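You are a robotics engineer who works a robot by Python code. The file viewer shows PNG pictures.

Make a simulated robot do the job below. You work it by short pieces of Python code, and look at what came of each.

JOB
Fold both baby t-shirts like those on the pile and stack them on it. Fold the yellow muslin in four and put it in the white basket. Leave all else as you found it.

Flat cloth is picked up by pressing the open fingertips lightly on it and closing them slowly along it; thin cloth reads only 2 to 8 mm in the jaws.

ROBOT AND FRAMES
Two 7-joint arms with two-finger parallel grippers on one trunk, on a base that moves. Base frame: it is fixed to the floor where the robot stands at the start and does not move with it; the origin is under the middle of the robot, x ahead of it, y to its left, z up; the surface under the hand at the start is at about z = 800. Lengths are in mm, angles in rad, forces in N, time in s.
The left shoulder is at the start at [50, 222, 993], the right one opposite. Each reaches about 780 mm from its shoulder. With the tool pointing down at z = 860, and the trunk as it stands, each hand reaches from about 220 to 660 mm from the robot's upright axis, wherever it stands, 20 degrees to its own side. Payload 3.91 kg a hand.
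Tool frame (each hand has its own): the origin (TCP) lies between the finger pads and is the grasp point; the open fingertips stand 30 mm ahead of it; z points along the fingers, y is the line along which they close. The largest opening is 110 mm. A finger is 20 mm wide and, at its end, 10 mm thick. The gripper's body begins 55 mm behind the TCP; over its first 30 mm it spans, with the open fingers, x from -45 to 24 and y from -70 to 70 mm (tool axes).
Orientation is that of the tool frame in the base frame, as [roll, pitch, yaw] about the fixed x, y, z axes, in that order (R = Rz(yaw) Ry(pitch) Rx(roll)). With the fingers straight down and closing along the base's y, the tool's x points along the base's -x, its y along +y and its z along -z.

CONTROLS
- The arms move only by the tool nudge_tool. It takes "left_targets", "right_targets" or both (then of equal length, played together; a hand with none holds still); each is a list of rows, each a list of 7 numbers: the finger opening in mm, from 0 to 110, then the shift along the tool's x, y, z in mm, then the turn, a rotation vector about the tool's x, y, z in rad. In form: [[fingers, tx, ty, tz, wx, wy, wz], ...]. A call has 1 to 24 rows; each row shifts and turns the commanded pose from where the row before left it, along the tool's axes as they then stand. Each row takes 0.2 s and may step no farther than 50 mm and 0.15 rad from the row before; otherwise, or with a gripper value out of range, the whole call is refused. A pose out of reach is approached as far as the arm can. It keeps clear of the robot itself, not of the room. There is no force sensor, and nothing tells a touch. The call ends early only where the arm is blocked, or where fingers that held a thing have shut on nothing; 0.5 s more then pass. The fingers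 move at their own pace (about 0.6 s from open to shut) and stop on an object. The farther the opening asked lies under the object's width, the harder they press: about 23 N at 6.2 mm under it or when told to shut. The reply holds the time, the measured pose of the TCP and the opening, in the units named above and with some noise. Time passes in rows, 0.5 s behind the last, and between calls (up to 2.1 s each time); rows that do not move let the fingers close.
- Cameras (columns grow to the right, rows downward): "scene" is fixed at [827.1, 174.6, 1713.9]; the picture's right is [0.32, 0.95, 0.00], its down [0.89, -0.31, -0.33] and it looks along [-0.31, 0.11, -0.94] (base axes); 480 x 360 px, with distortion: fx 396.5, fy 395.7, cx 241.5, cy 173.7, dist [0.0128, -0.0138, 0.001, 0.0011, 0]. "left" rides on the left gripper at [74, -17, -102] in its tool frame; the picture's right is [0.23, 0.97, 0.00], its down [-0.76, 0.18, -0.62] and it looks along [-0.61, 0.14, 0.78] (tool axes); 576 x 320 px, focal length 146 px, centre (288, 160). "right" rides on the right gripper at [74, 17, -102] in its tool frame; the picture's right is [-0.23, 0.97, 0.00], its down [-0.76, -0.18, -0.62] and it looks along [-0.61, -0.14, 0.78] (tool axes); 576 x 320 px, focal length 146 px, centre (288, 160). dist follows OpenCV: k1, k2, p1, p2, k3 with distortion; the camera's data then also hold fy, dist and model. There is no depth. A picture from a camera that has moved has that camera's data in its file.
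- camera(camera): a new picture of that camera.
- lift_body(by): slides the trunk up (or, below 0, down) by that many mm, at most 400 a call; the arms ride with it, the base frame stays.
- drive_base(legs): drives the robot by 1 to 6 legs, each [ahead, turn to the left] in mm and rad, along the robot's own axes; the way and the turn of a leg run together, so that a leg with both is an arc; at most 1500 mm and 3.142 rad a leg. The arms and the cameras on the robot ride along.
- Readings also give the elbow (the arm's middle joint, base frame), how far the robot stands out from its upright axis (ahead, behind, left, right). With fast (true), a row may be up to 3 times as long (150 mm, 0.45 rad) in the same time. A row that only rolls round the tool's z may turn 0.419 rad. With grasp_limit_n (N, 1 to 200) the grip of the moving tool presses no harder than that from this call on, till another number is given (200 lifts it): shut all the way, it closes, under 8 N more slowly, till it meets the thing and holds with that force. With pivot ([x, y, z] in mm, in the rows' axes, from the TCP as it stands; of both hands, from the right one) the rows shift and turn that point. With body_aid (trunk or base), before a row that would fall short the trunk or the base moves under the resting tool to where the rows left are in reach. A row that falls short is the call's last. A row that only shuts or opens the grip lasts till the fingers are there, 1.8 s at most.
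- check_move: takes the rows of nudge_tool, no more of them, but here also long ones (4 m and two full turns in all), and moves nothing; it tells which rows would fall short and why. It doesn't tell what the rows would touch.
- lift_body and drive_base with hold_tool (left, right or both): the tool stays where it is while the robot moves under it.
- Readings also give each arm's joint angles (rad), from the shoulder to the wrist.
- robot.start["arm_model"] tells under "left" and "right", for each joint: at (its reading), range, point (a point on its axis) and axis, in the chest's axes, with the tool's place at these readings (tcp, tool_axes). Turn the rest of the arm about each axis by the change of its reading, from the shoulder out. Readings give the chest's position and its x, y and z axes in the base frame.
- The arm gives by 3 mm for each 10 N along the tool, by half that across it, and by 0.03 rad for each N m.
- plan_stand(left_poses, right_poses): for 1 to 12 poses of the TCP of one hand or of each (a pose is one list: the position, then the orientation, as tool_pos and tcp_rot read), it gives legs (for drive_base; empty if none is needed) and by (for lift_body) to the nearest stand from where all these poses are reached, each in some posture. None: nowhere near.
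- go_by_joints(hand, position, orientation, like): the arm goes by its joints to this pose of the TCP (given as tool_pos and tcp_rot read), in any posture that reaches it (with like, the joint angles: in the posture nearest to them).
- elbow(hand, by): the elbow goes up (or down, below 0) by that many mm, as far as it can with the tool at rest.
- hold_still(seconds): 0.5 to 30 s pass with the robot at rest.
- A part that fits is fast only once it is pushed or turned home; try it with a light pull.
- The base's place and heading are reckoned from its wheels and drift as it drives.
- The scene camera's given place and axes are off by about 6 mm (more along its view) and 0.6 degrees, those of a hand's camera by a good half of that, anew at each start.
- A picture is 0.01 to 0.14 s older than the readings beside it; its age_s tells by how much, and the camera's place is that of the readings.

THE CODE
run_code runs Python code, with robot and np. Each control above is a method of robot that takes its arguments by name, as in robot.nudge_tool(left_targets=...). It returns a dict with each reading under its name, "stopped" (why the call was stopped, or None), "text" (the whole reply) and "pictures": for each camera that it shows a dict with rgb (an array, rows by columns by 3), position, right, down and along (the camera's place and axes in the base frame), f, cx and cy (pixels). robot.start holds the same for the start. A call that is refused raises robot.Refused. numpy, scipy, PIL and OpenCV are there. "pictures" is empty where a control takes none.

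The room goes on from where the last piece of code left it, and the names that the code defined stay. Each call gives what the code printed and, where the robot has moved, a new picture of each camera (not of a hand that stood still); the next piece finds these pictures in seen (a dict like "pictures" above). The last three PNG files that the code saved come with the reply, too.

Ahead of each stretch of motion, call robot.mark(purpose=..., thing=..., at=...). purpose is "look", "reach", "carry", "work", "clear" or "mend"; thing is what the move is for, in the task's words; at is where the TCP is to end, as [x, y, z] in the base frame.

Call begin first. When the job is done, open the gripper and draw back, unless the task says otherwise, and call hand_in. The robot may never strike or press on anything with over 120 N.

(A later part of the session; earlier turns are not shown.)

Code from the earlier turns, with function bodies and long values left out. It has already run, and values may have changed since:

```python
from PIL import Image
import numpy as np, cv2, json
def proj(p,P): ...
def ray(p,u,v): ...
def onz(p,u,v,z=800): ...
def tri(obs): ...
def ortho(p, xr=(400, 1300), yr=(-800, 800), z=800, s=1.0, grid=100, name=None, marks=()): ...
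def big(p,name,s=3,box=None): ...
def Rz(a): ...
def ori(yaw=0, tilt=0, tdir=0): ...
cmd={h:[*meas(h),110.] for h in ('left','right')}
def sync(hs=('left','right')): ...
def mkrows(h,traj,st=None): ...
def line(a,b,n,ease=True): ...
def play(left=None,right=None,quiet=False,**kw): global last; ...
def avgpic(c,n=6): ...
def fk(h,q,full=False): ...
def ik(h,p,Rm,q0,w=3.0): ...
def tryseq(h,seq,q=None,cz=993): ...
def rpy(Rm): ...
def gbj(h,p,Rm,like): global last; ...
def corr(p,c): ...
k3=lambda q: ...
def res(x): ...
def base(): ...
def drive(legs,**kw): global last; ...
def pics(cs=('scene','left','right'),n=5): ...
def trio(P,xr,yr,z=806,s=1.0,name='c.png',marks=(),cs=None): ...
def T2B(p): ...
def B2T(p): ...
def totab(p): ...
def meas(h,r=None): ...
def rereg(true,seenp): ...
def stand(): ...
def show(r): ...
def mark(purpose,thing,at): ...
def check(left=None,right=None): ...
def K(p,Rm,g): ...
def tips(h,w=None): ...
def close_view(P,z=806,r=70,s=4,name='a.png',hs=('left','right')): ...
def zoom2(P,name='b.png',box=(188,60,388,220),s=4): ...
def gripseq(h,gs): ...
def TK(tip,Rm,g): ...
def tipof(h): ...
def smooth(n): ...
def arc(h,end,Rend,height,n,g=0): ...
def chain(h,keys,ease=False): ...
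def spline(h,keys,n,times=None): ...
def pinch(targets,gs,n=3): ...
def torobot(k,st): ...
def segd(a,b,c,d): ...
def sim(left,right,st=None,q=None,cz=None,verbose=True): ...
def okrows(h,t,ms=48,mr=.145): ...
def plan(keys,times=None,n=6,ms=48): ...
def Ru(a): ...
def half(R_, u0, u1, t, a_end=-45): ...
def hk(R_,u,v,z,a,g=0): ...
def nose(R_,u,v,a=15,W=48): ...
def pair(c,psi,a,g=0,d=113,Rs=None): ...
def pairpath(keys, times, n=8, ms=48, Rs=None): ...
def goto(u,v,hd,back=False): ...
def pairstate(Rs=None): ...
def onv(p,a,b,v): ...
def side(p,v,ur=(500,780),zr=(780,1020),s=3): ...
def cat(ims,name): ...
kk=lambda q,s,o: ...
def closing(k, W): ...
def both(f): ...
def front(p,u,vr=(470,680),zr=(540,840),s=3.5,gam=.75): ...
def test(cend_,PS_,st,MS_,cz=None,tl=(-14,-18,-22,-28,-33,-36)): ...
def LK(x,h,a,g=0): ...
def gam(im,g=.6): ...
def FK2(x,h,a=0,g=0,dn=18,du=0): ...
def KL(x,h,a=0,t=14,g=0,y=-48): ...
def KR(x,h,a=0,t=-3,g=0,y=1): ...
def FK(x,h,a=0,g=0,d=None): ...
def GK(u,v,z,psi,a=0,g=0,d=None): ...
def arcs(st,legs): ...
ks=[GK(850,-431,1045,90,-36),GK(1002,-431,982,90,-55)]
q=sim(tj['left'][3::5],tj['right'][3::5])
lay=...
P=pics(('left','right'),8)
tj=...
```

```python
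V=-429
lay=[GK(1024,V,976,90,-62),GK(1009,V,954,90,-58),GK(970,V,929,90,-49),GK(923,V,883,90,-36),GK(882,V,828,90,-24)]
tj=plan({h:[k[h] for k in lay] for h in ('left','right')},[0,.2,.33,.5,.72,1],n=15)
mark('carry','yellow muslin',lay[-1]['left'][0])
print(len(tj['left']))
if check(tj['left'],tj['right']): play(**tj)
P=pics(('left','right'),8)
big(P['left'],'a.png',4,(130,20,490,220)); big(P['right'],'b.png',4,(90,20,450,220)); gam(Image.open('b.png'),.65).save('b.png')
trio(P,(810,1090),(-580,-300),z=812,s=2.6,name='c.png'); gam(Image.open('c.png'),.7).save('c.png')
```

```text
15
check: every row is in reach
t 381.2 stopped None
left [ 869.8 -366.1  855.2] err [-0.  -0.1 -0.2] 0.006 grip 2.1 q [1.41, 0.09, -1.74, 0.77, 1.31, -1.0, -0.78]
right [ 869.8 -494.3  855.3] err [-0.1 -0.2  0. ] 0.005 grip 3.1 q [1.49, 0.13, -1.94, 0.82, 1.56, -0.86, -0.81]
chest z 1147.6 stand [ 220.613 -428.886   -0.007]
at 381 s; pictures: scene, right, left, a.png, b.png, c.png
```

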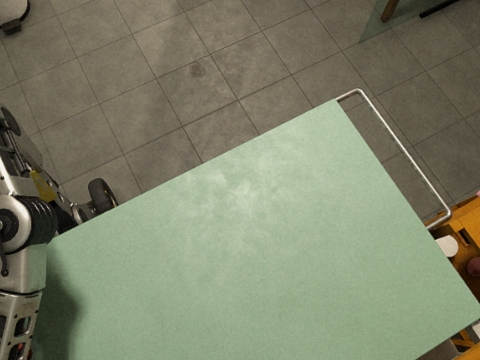

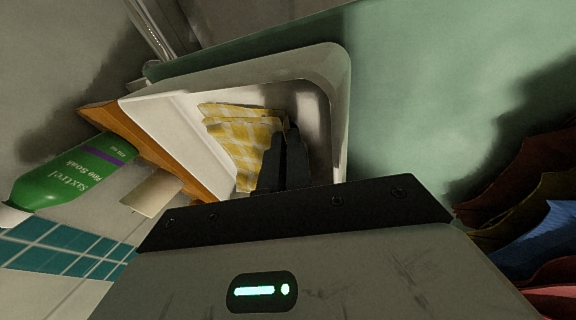

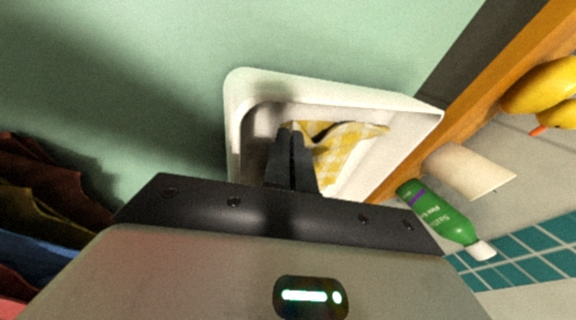

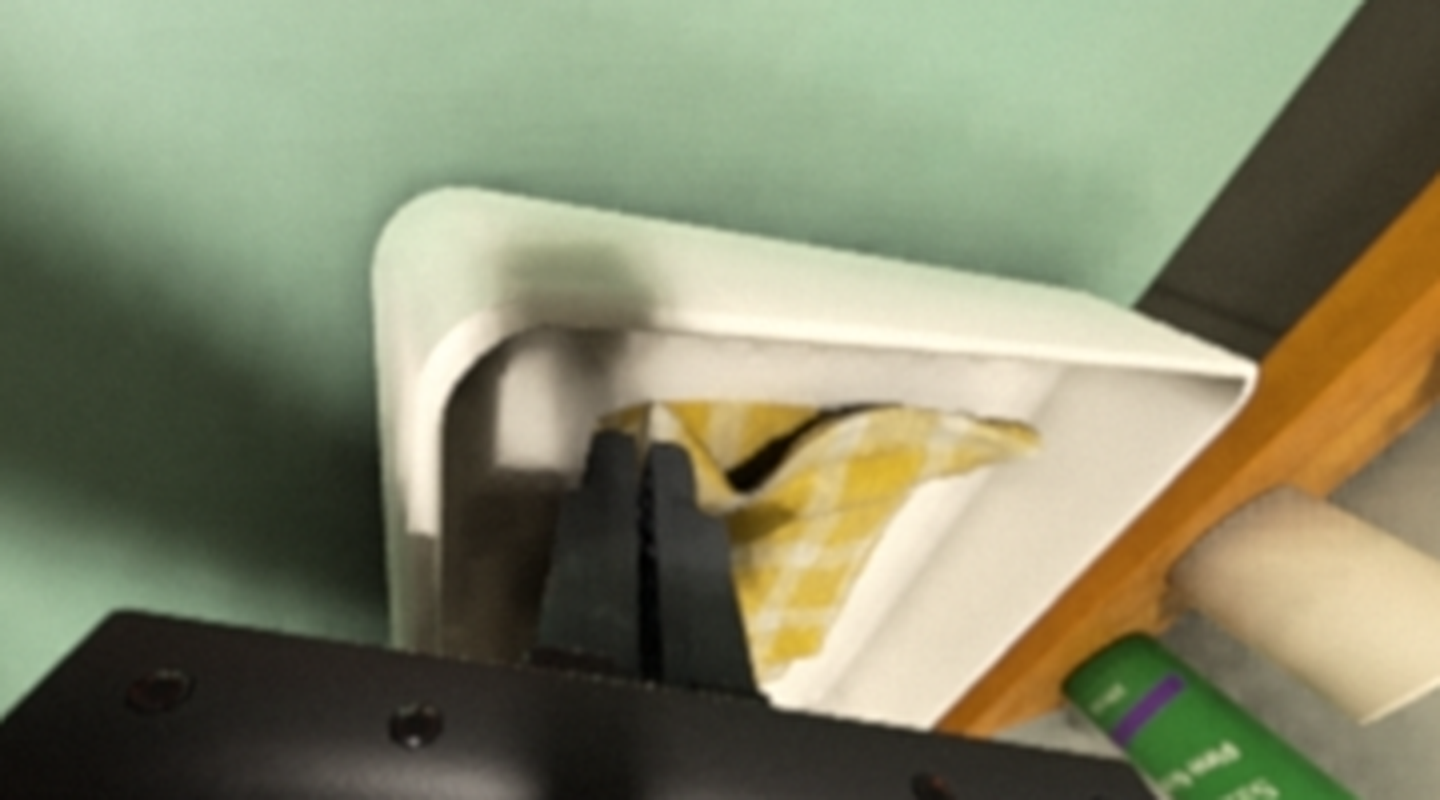

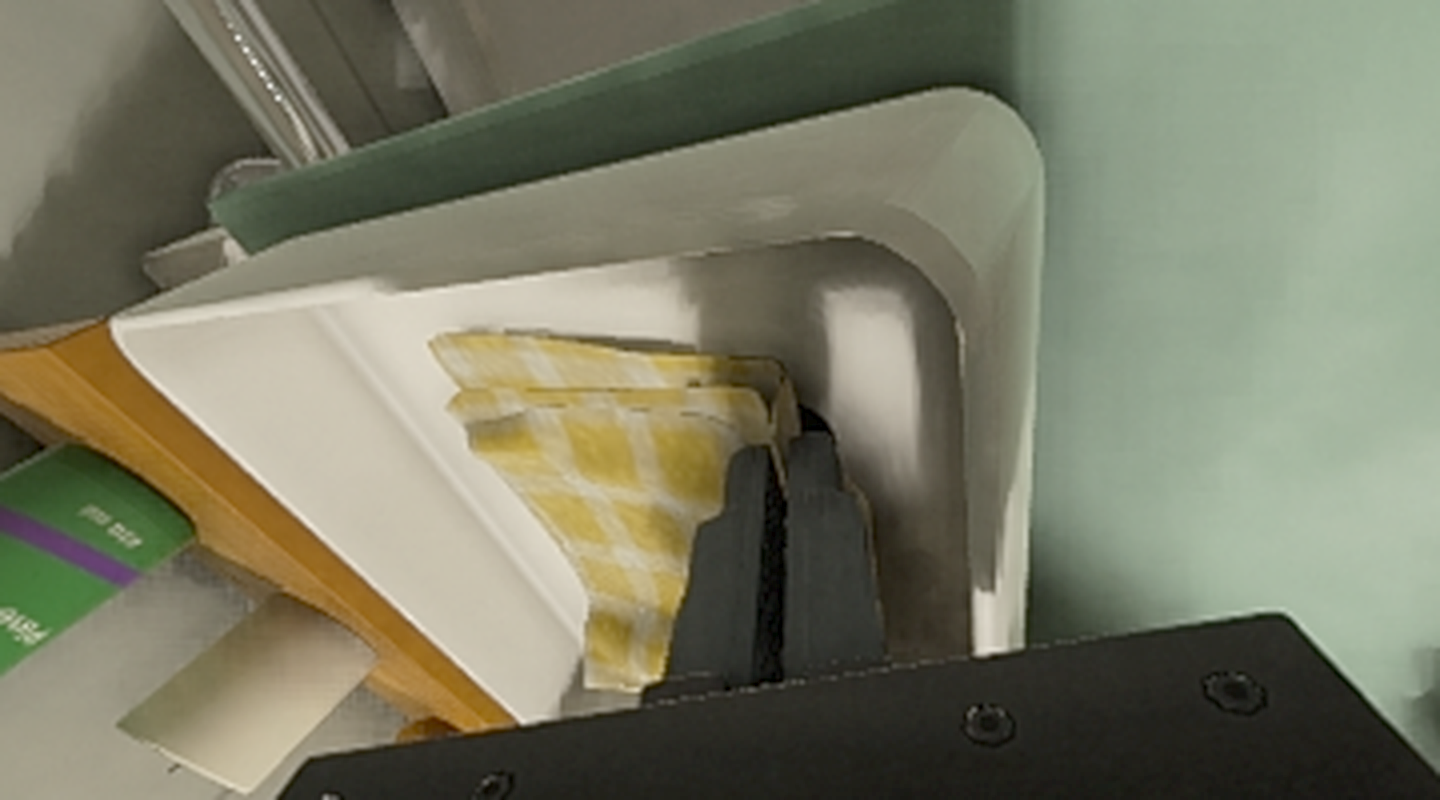

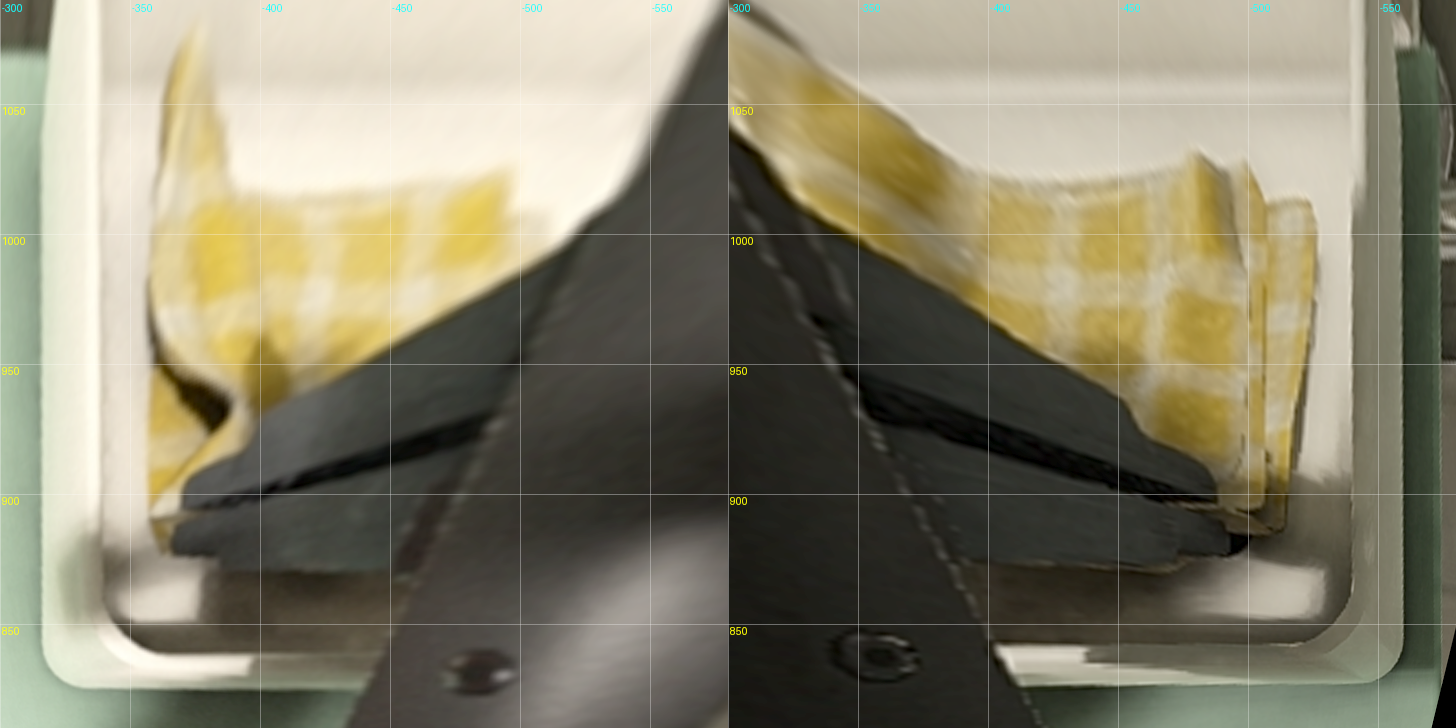

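```python
mark('clear','yellow muslin',(850,-340,990))
t=np.radians(24); n_=np.array([np.cos(t),0,np.sin(t)]); b_=np.array([-np.sin(t),0,np.cos(t)]); c_=np.array([882,V,828.])
ks=[GK(*(c_+n_*4),90,-24,16),GK(*(c_+n_*8),90,-24,24),GK(*(c_+n_*6+b_*14),90,-24,24),GK(*(c_+n_*6+b_*40),90,-24,24)]
L=[k['left'] for k in ks]; Rr=[k['right'] for k in ks]
sv={h:list(cmd[h]) for h in cmd}; cmd['left']=list(L[-1]); cmd['right']=list(Rr[-1])
k1=GK(868,V,915,90,-26,24,132); k2=GK(880,V-5,965,90,-32,24,170)
tj=plan({h:[k1[h],k2[h]] for h in k1},[0,.4,1],n=5)
for h in cmd: cmd[h]=sv[h]
L+=tj['left']; Rr+=tj['right']
if check(L,Rr): play(left=L,right=Rr)
P=pics(('left','right'),8)
big(P['left'],'a.png',5,(170,30,430,210)); big(P['right'],'b.png',5,(150,30,410,210)); gam(Image.open('b.png'),.65).save('b.png')
trio(P,(810,1090),(-580,-300),z=814,s=2.6,name='c.png'); gam(Image.open('c.png'),.7).save('c.png')
```

```text
check: every row is in reach
t 383.5 stopped None
left [ 864.5 -347.9  990.8] err [0.4 0.1 0.4] 0.003 grip 23.4 q [1.66, 0.29, -1.72, 1.16, 1.27, -1.12, -0.61]
right [ 864.6 -522.6  990.9] err [ 0.5 -0.5  0.6] 0.001 grip 24.1 q [1.78, 0.34, -1.94, 1.2, 1.49, -0.93, -0.65]
chest z 1147.3 stand [ 220.613 -428.886   -0.007]
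at 383 s; pictures: scene, right, left, a.png, b.png, c.png
```

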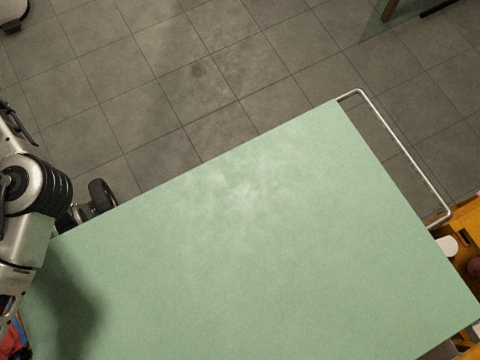

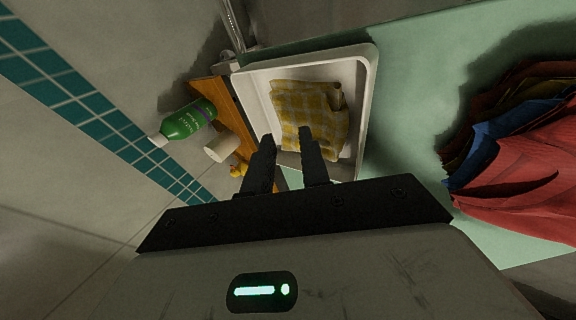

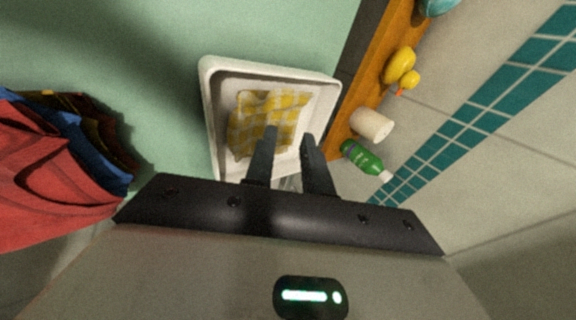

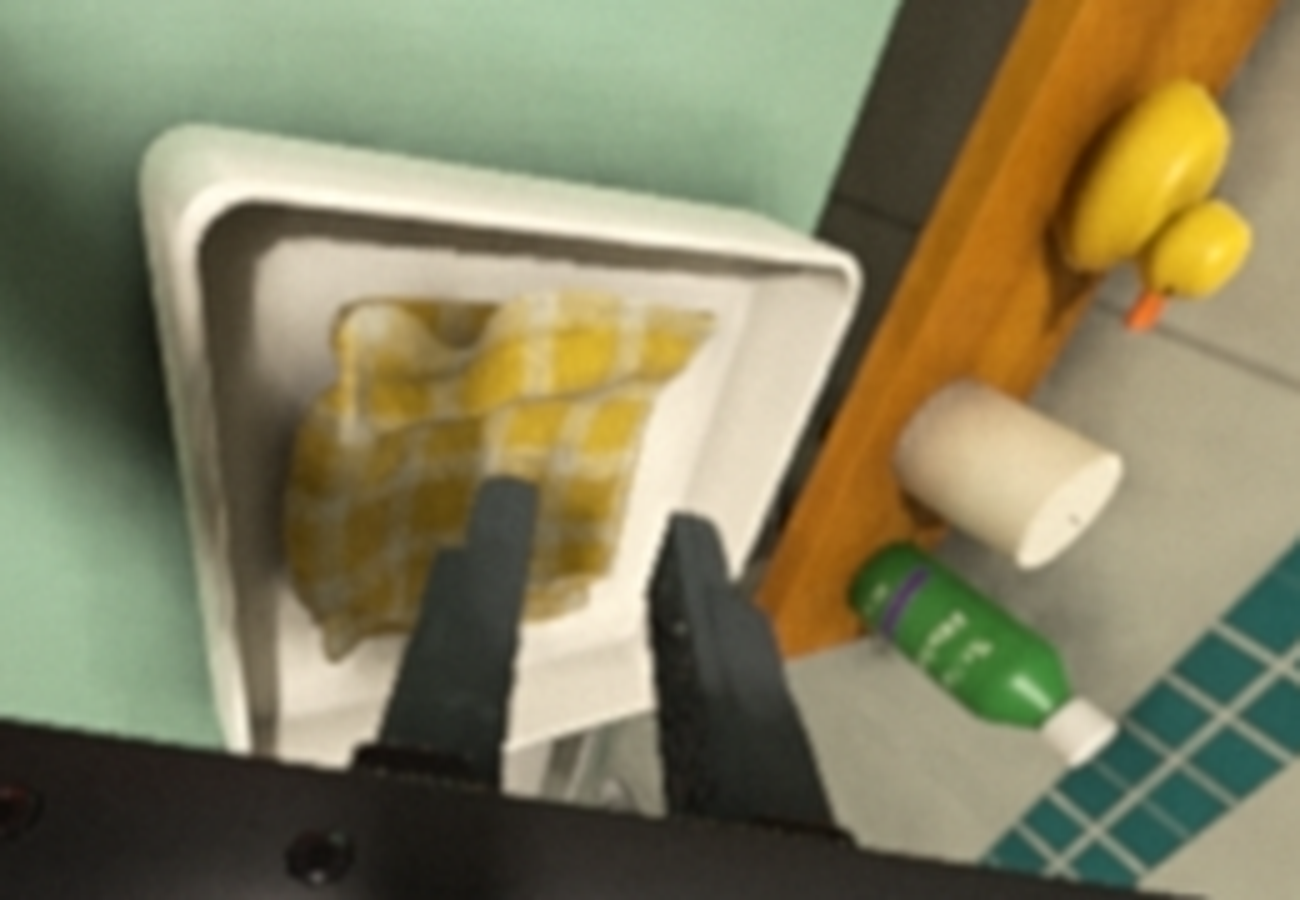

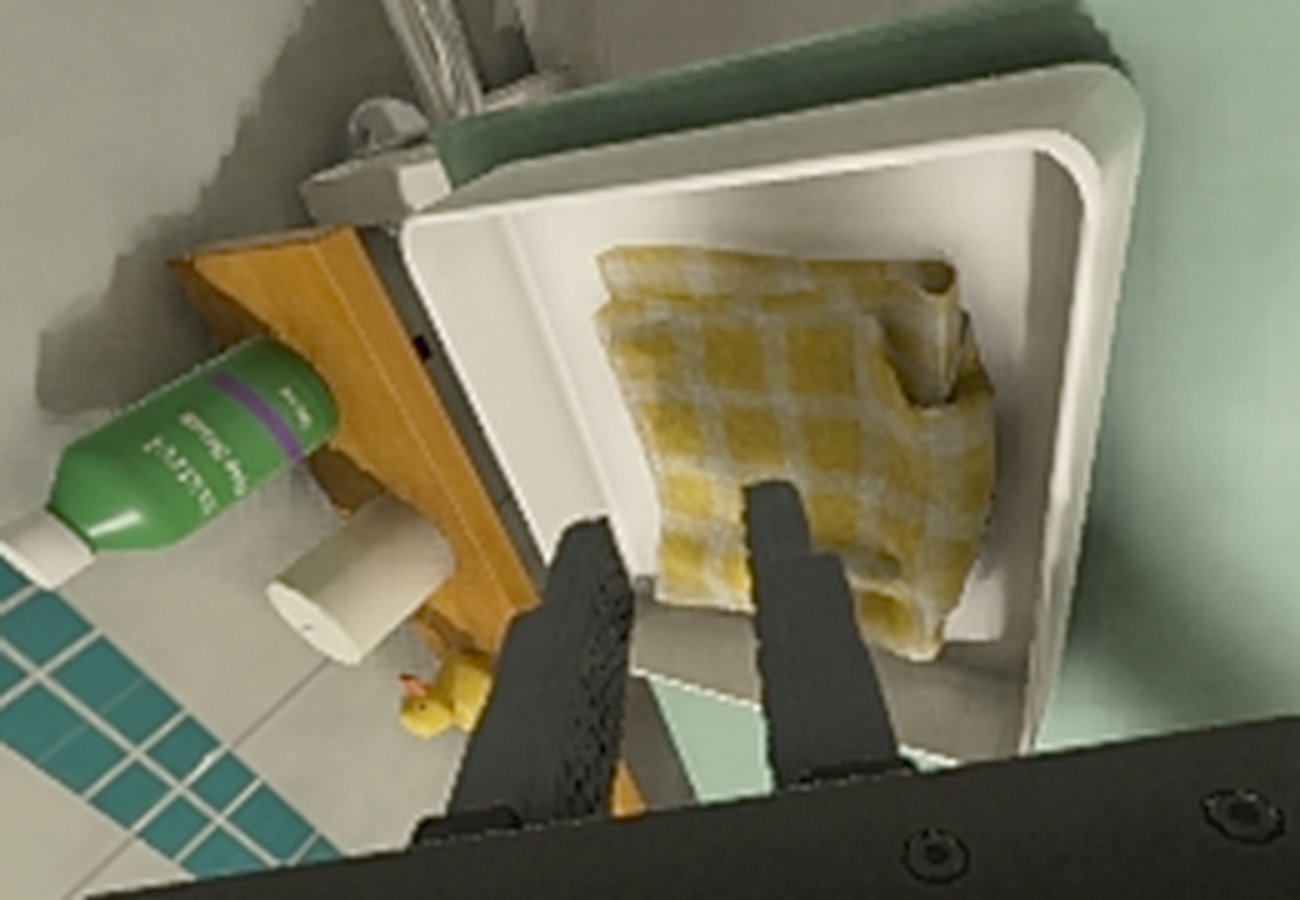

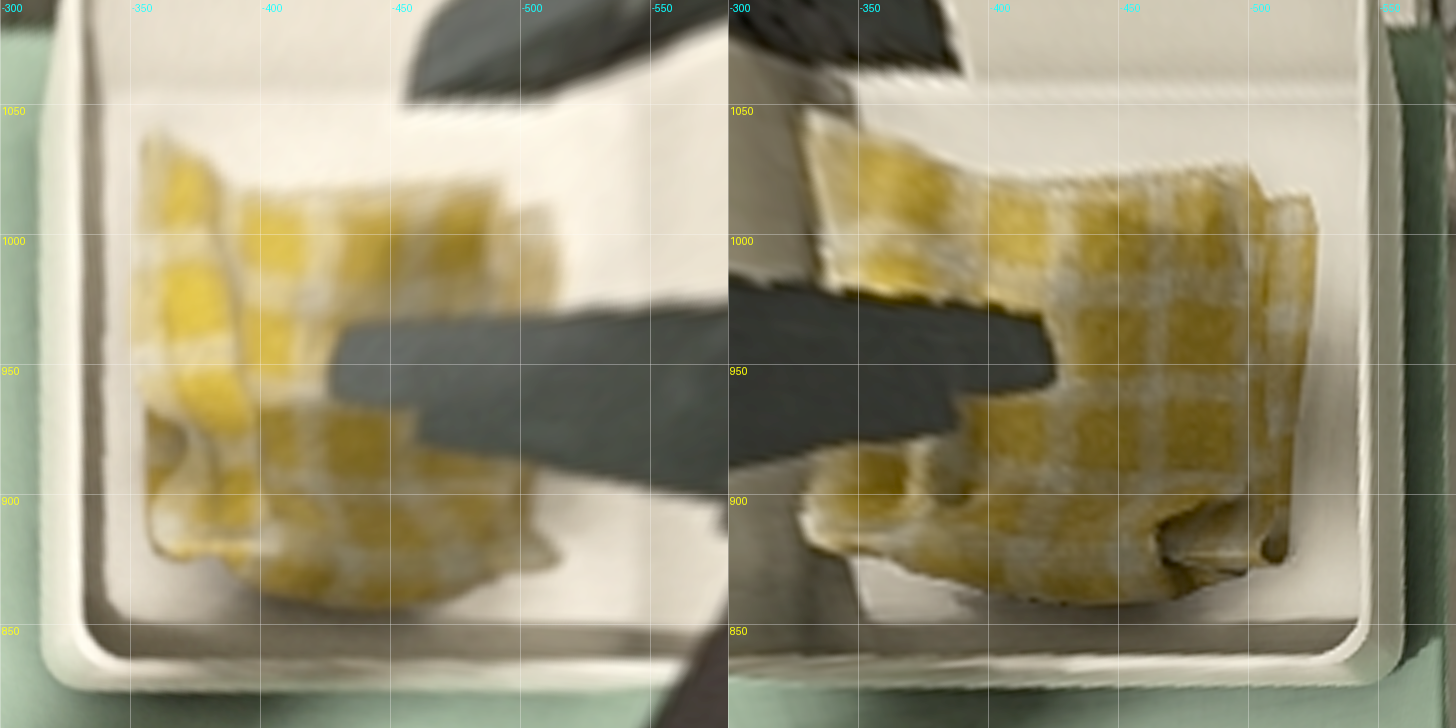

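```python
P=pics(('left','right'),12)
def px(c,x,y): return (170+x/5,30+y/5) if c=='left' else (150+x/5,30+y/5)
for nm,l,r_ in (('nearleft top',(350,325),(932,655)),('farleft',(715,315),(660,598)),('nearright',(335,658),(952,285)),('farright top',(610,578),(598,315)),('farright low',(588,605),(600,255))):
    print(nm,tri([(P['left'],*px('left',*l)),(P['right'],*px('right',*r_))]))
# dense two-view height map
from scipy.ndimage import uniform_filter
zs=np.arange(802,862,2); sc=[]
def g(c,z): 
    a=np.asarray(ortho(P[c],xr=(840,1060),yr=(-545,-330),z=z,s=2,grid=0)).astype(float); a=np.log(a+8); f=a[...,0]-a[...,2]
    f=cv2.GaussianBlur(f,(0,0),2.5); m=uniform_filter(f,31); return (f-m)/np.sqrt(uniform_filter((f-m)**2,31)+1e-4)
for z in zs: sc.append(uniform_filter(g('left',z)*g('right',z),41))
sc=np.array(sc); H=zs[sc.argmax(0)]; Q=sc.max(0)
for i in range(20,440,30): print(int(1060-i/2),' '.join(('%4d'%H[i,j] if Q[i,j]>.55 else '   .') for j in range(30,430,30)))
print('v  ',' '.join('%4d'%(-330-j/2) for j in range(30,430,30)))
big(P['right'],'b.png',11,(258,70,360,170)); gam(Image.open('b.png'),.6).save('b.png')
big(P['left'],'a.png',11,(218,78,320,170)); gam(Image.open('a.png'),.8).save('a.png')
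```

```text
nearleft top (array([ 873.5, -357.5,  836.2]), array([0.2, 0.2]))
farleft (array([1024.5, -350.7,  830.9]), array([1.4, 1.4]))
nearright (array([ 873. , -508.9,  819.5]), array([1.3, 1.3]))
farright top (array([1025.8, -497.9,  810.8]), array([0.5, 0.5]))
farright low (array([1020.1, -520. ,  805.2]), array([0.8, 0.8]))
1050    .    .    .    .    .    .    .    .    .    .    .    .    .    .
1035    .    .  812    .    .    .    .    .    .    .    .    .    .    .
1020    .    .  812  812  808  810    .    .    .    .    .    .    .    .
1005    .  808  814  810  810  810  812    .  810    .    .    .    .    .
990  818  828  816    .  808  810  812  806  808    .  808  806  804    .
975    .    .    .    .    .  806  858  836  830    .    .    .    .    .
960    .    .    .    .    .    .  858  854    .    .    .    .    .    .
945    .    .    .    .    .    .  816    .    .    .    .    .    .    .
930    .    .    .    .    .  806  808  818    .    .    .    .    .    .
915    .    .    .    .    .  808  808  806    .    .    .    .    .    .
900    .    .    .    .    .    .    .  832    .    .  808  806    .    .
885    .  836  834  834  820  822  820    .    .    .    .    .    .    .
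870    .  834  830  824  826  828  824  828  828  816    .    .    .    .
855    .  810    .    .    .  810  822  826    .  816  816  820    .    .
v   -345 -360 -375 -390 -405 -420 -435 -450 -465 -480 -495 -510 -525 -540
at 383 s; pictures: b.png, a.png
```

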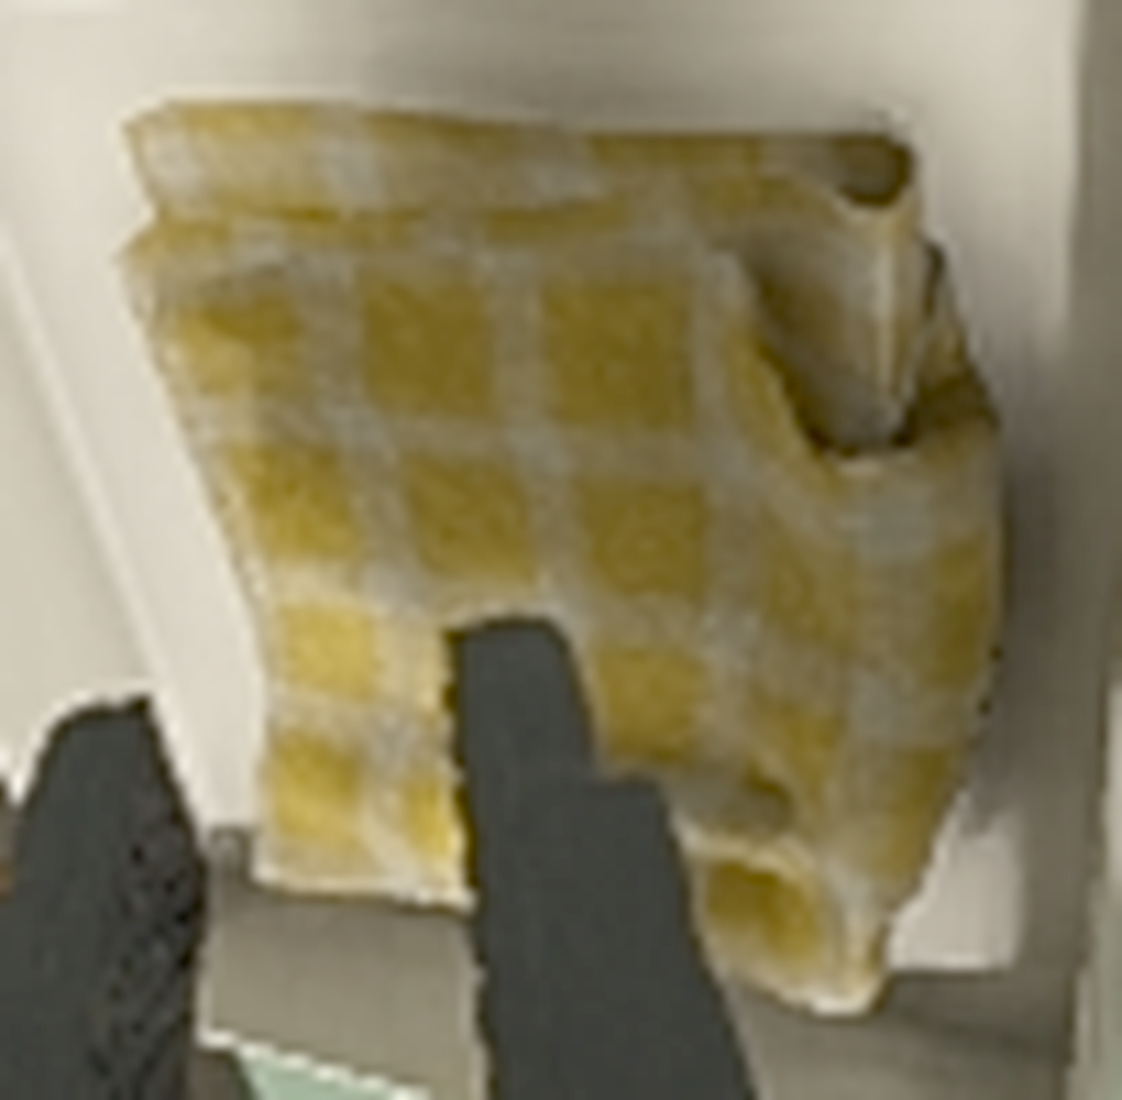

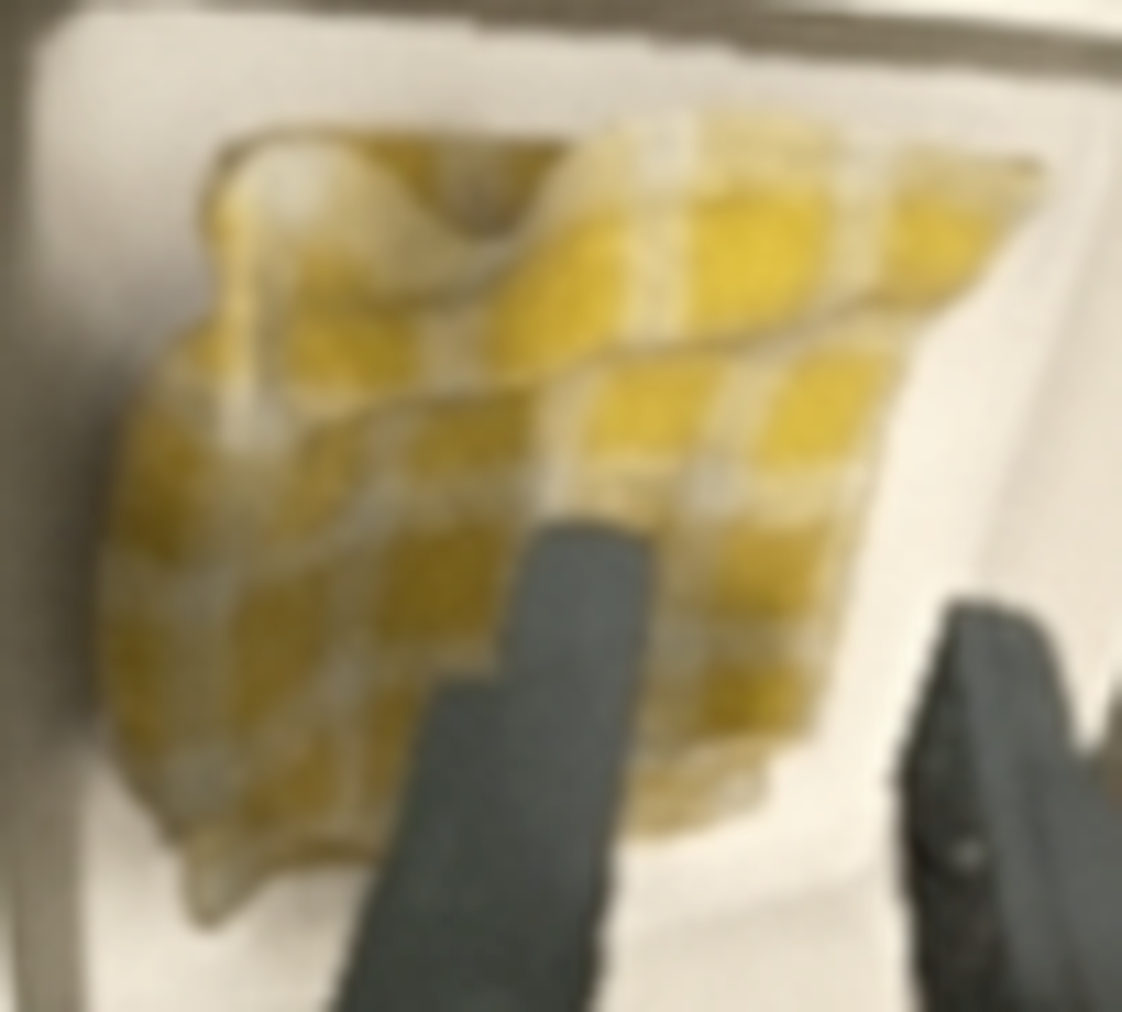

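```python
k1=GK(820,-432,1030,90,-26,55,210); k2=GK(660,-430,1075,90,-14,90,300)
mark('clear','yellow muslin',k2['left'][0])
tj=plan({h:[k1[h],k2[h]] for h in k1},[0,.42,1],n=10)
if check(tj['left'],tj['right']): play(**tj)
P=pics(('scene','left','right'),8)
big(P['left'],'a.png',4,(130,20,470,210)); big(P['right'],'b.png',4,(110,20,450,210)); gam(Image.open('b.png'),.7).save('b.png')
trio(P,(480,1100),(-600,-290),z=858,s=1.6,name='c.png',cs=('left','right'))
```

```text
check: every row is in reach
t 385.9 stopped None
left [ 652.8 -278.8 1104.5] err [0.1 0.2 0.4] 0.005 grip 89.6 q [1.95, 0.75, -1.55, 1.91, 1.72, -1.61, -0.4]
right [ 652.9 -583.1 1104.1] err [0.1 0.  0.2] 0.002 grip 90.3 q [2.18, 0.79, -1.84, 1.92, 1.86, -1.39, -0.49]
chest z 1147.9 stand [ 220.712 -428.9     -0.007]
at 386 s; pictures: scene, right, left, a.png, b.png, c.png
```

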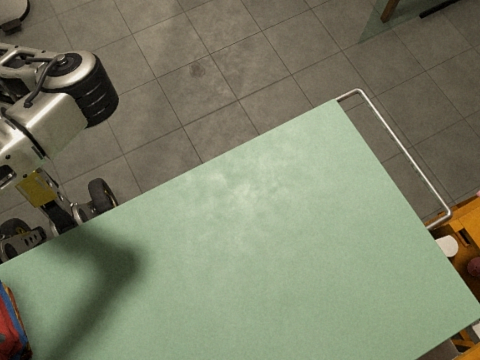

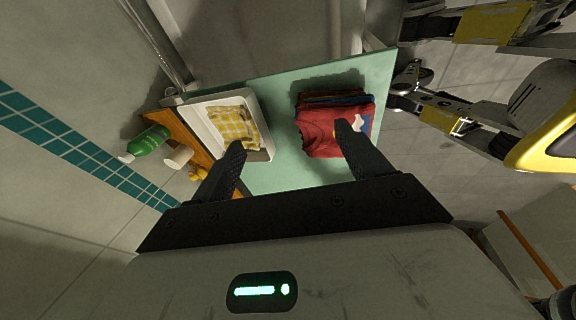

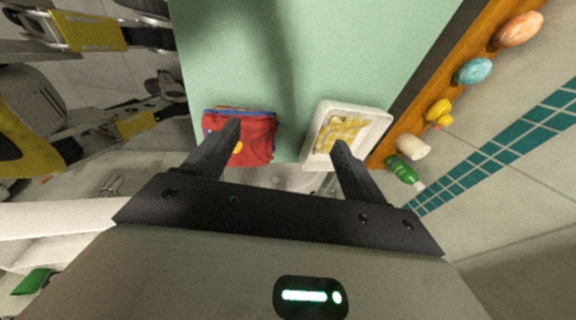

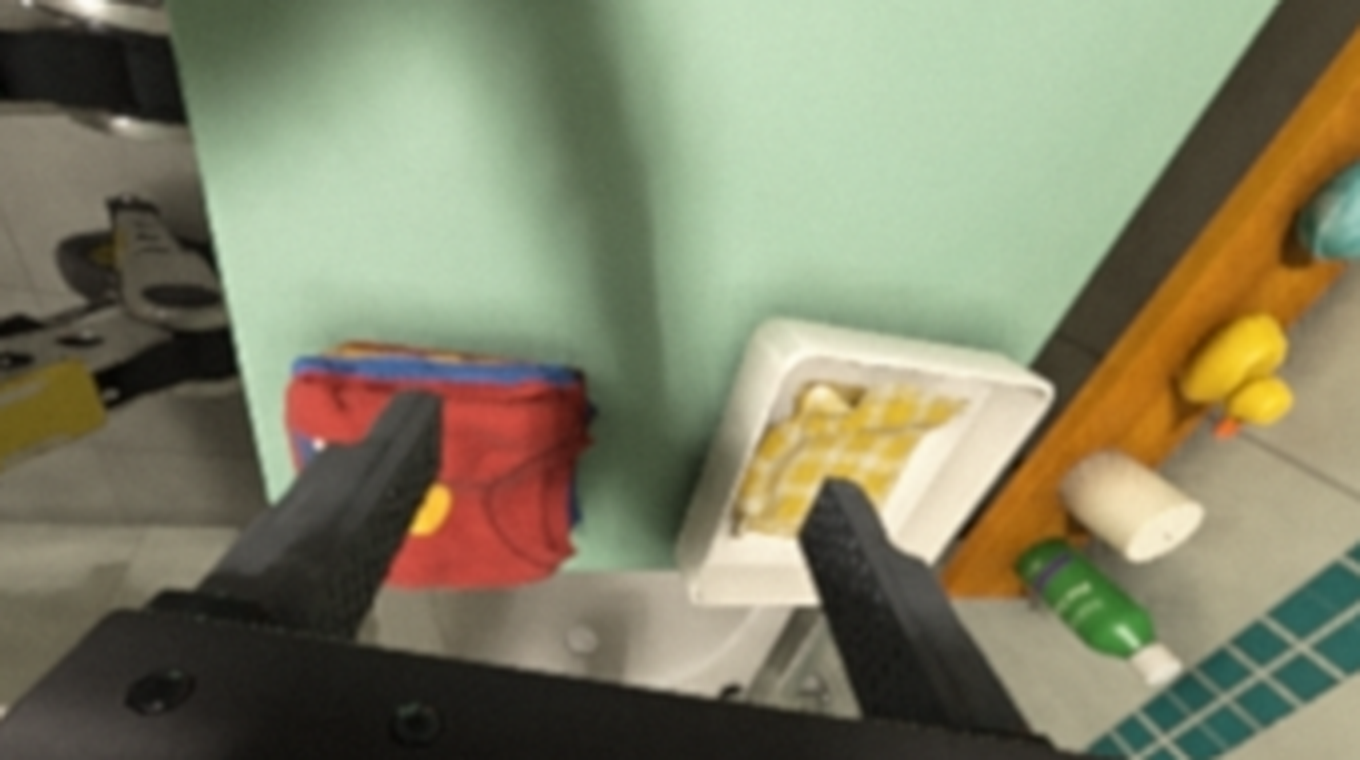

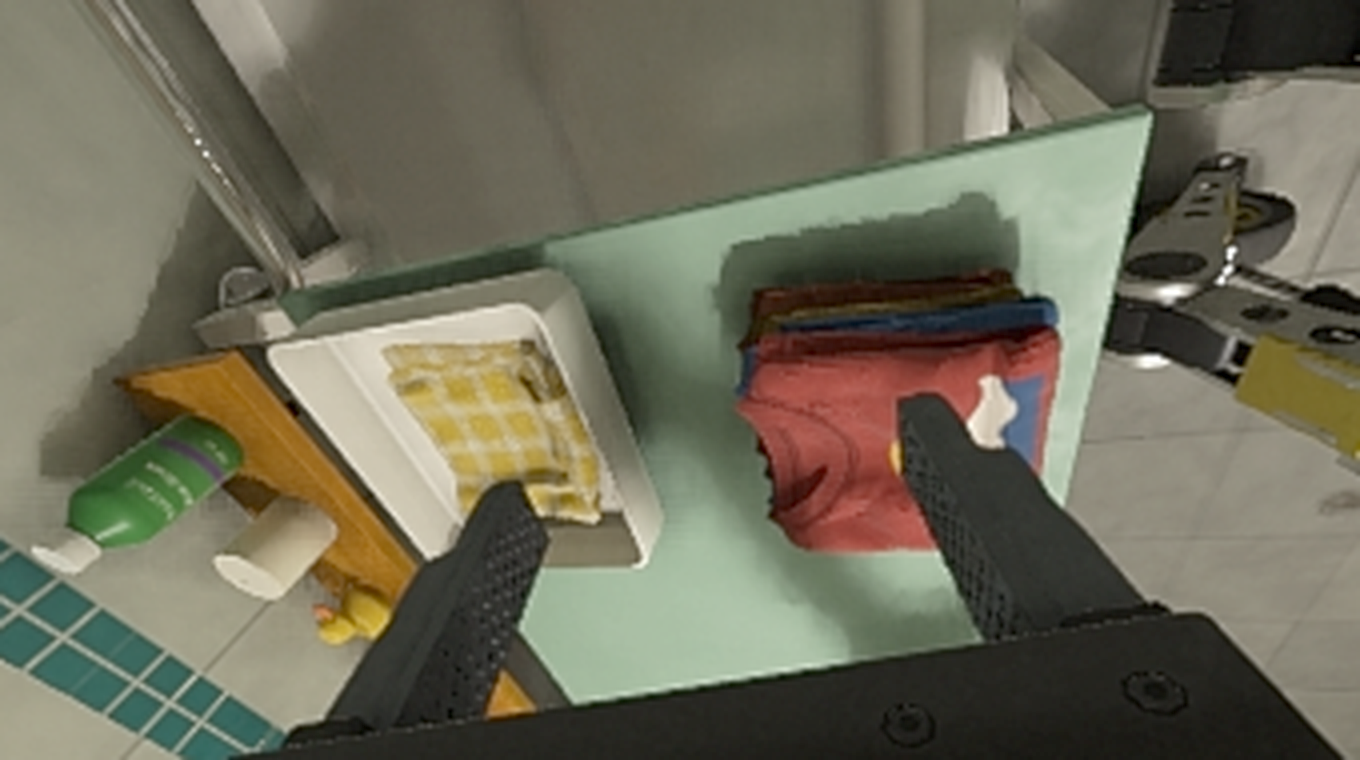

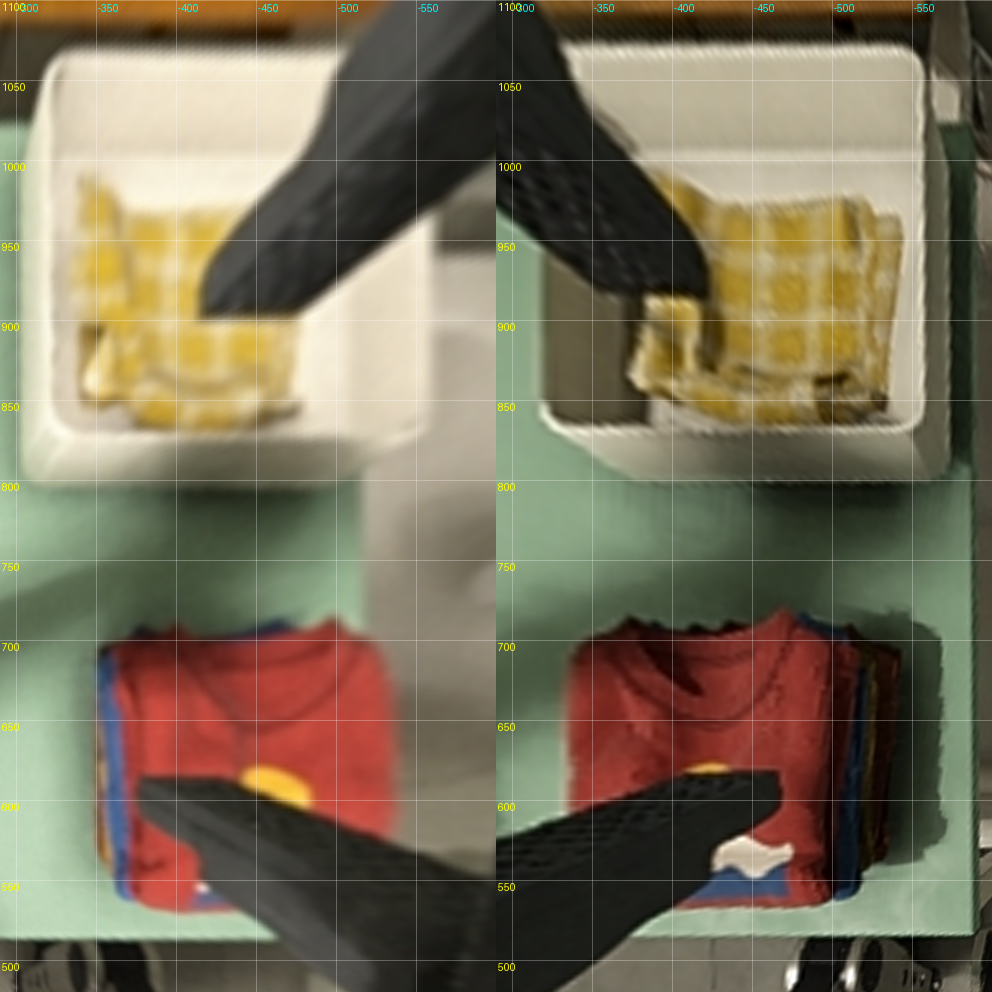

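Request:
hand_in()

```text
Handed in.
```

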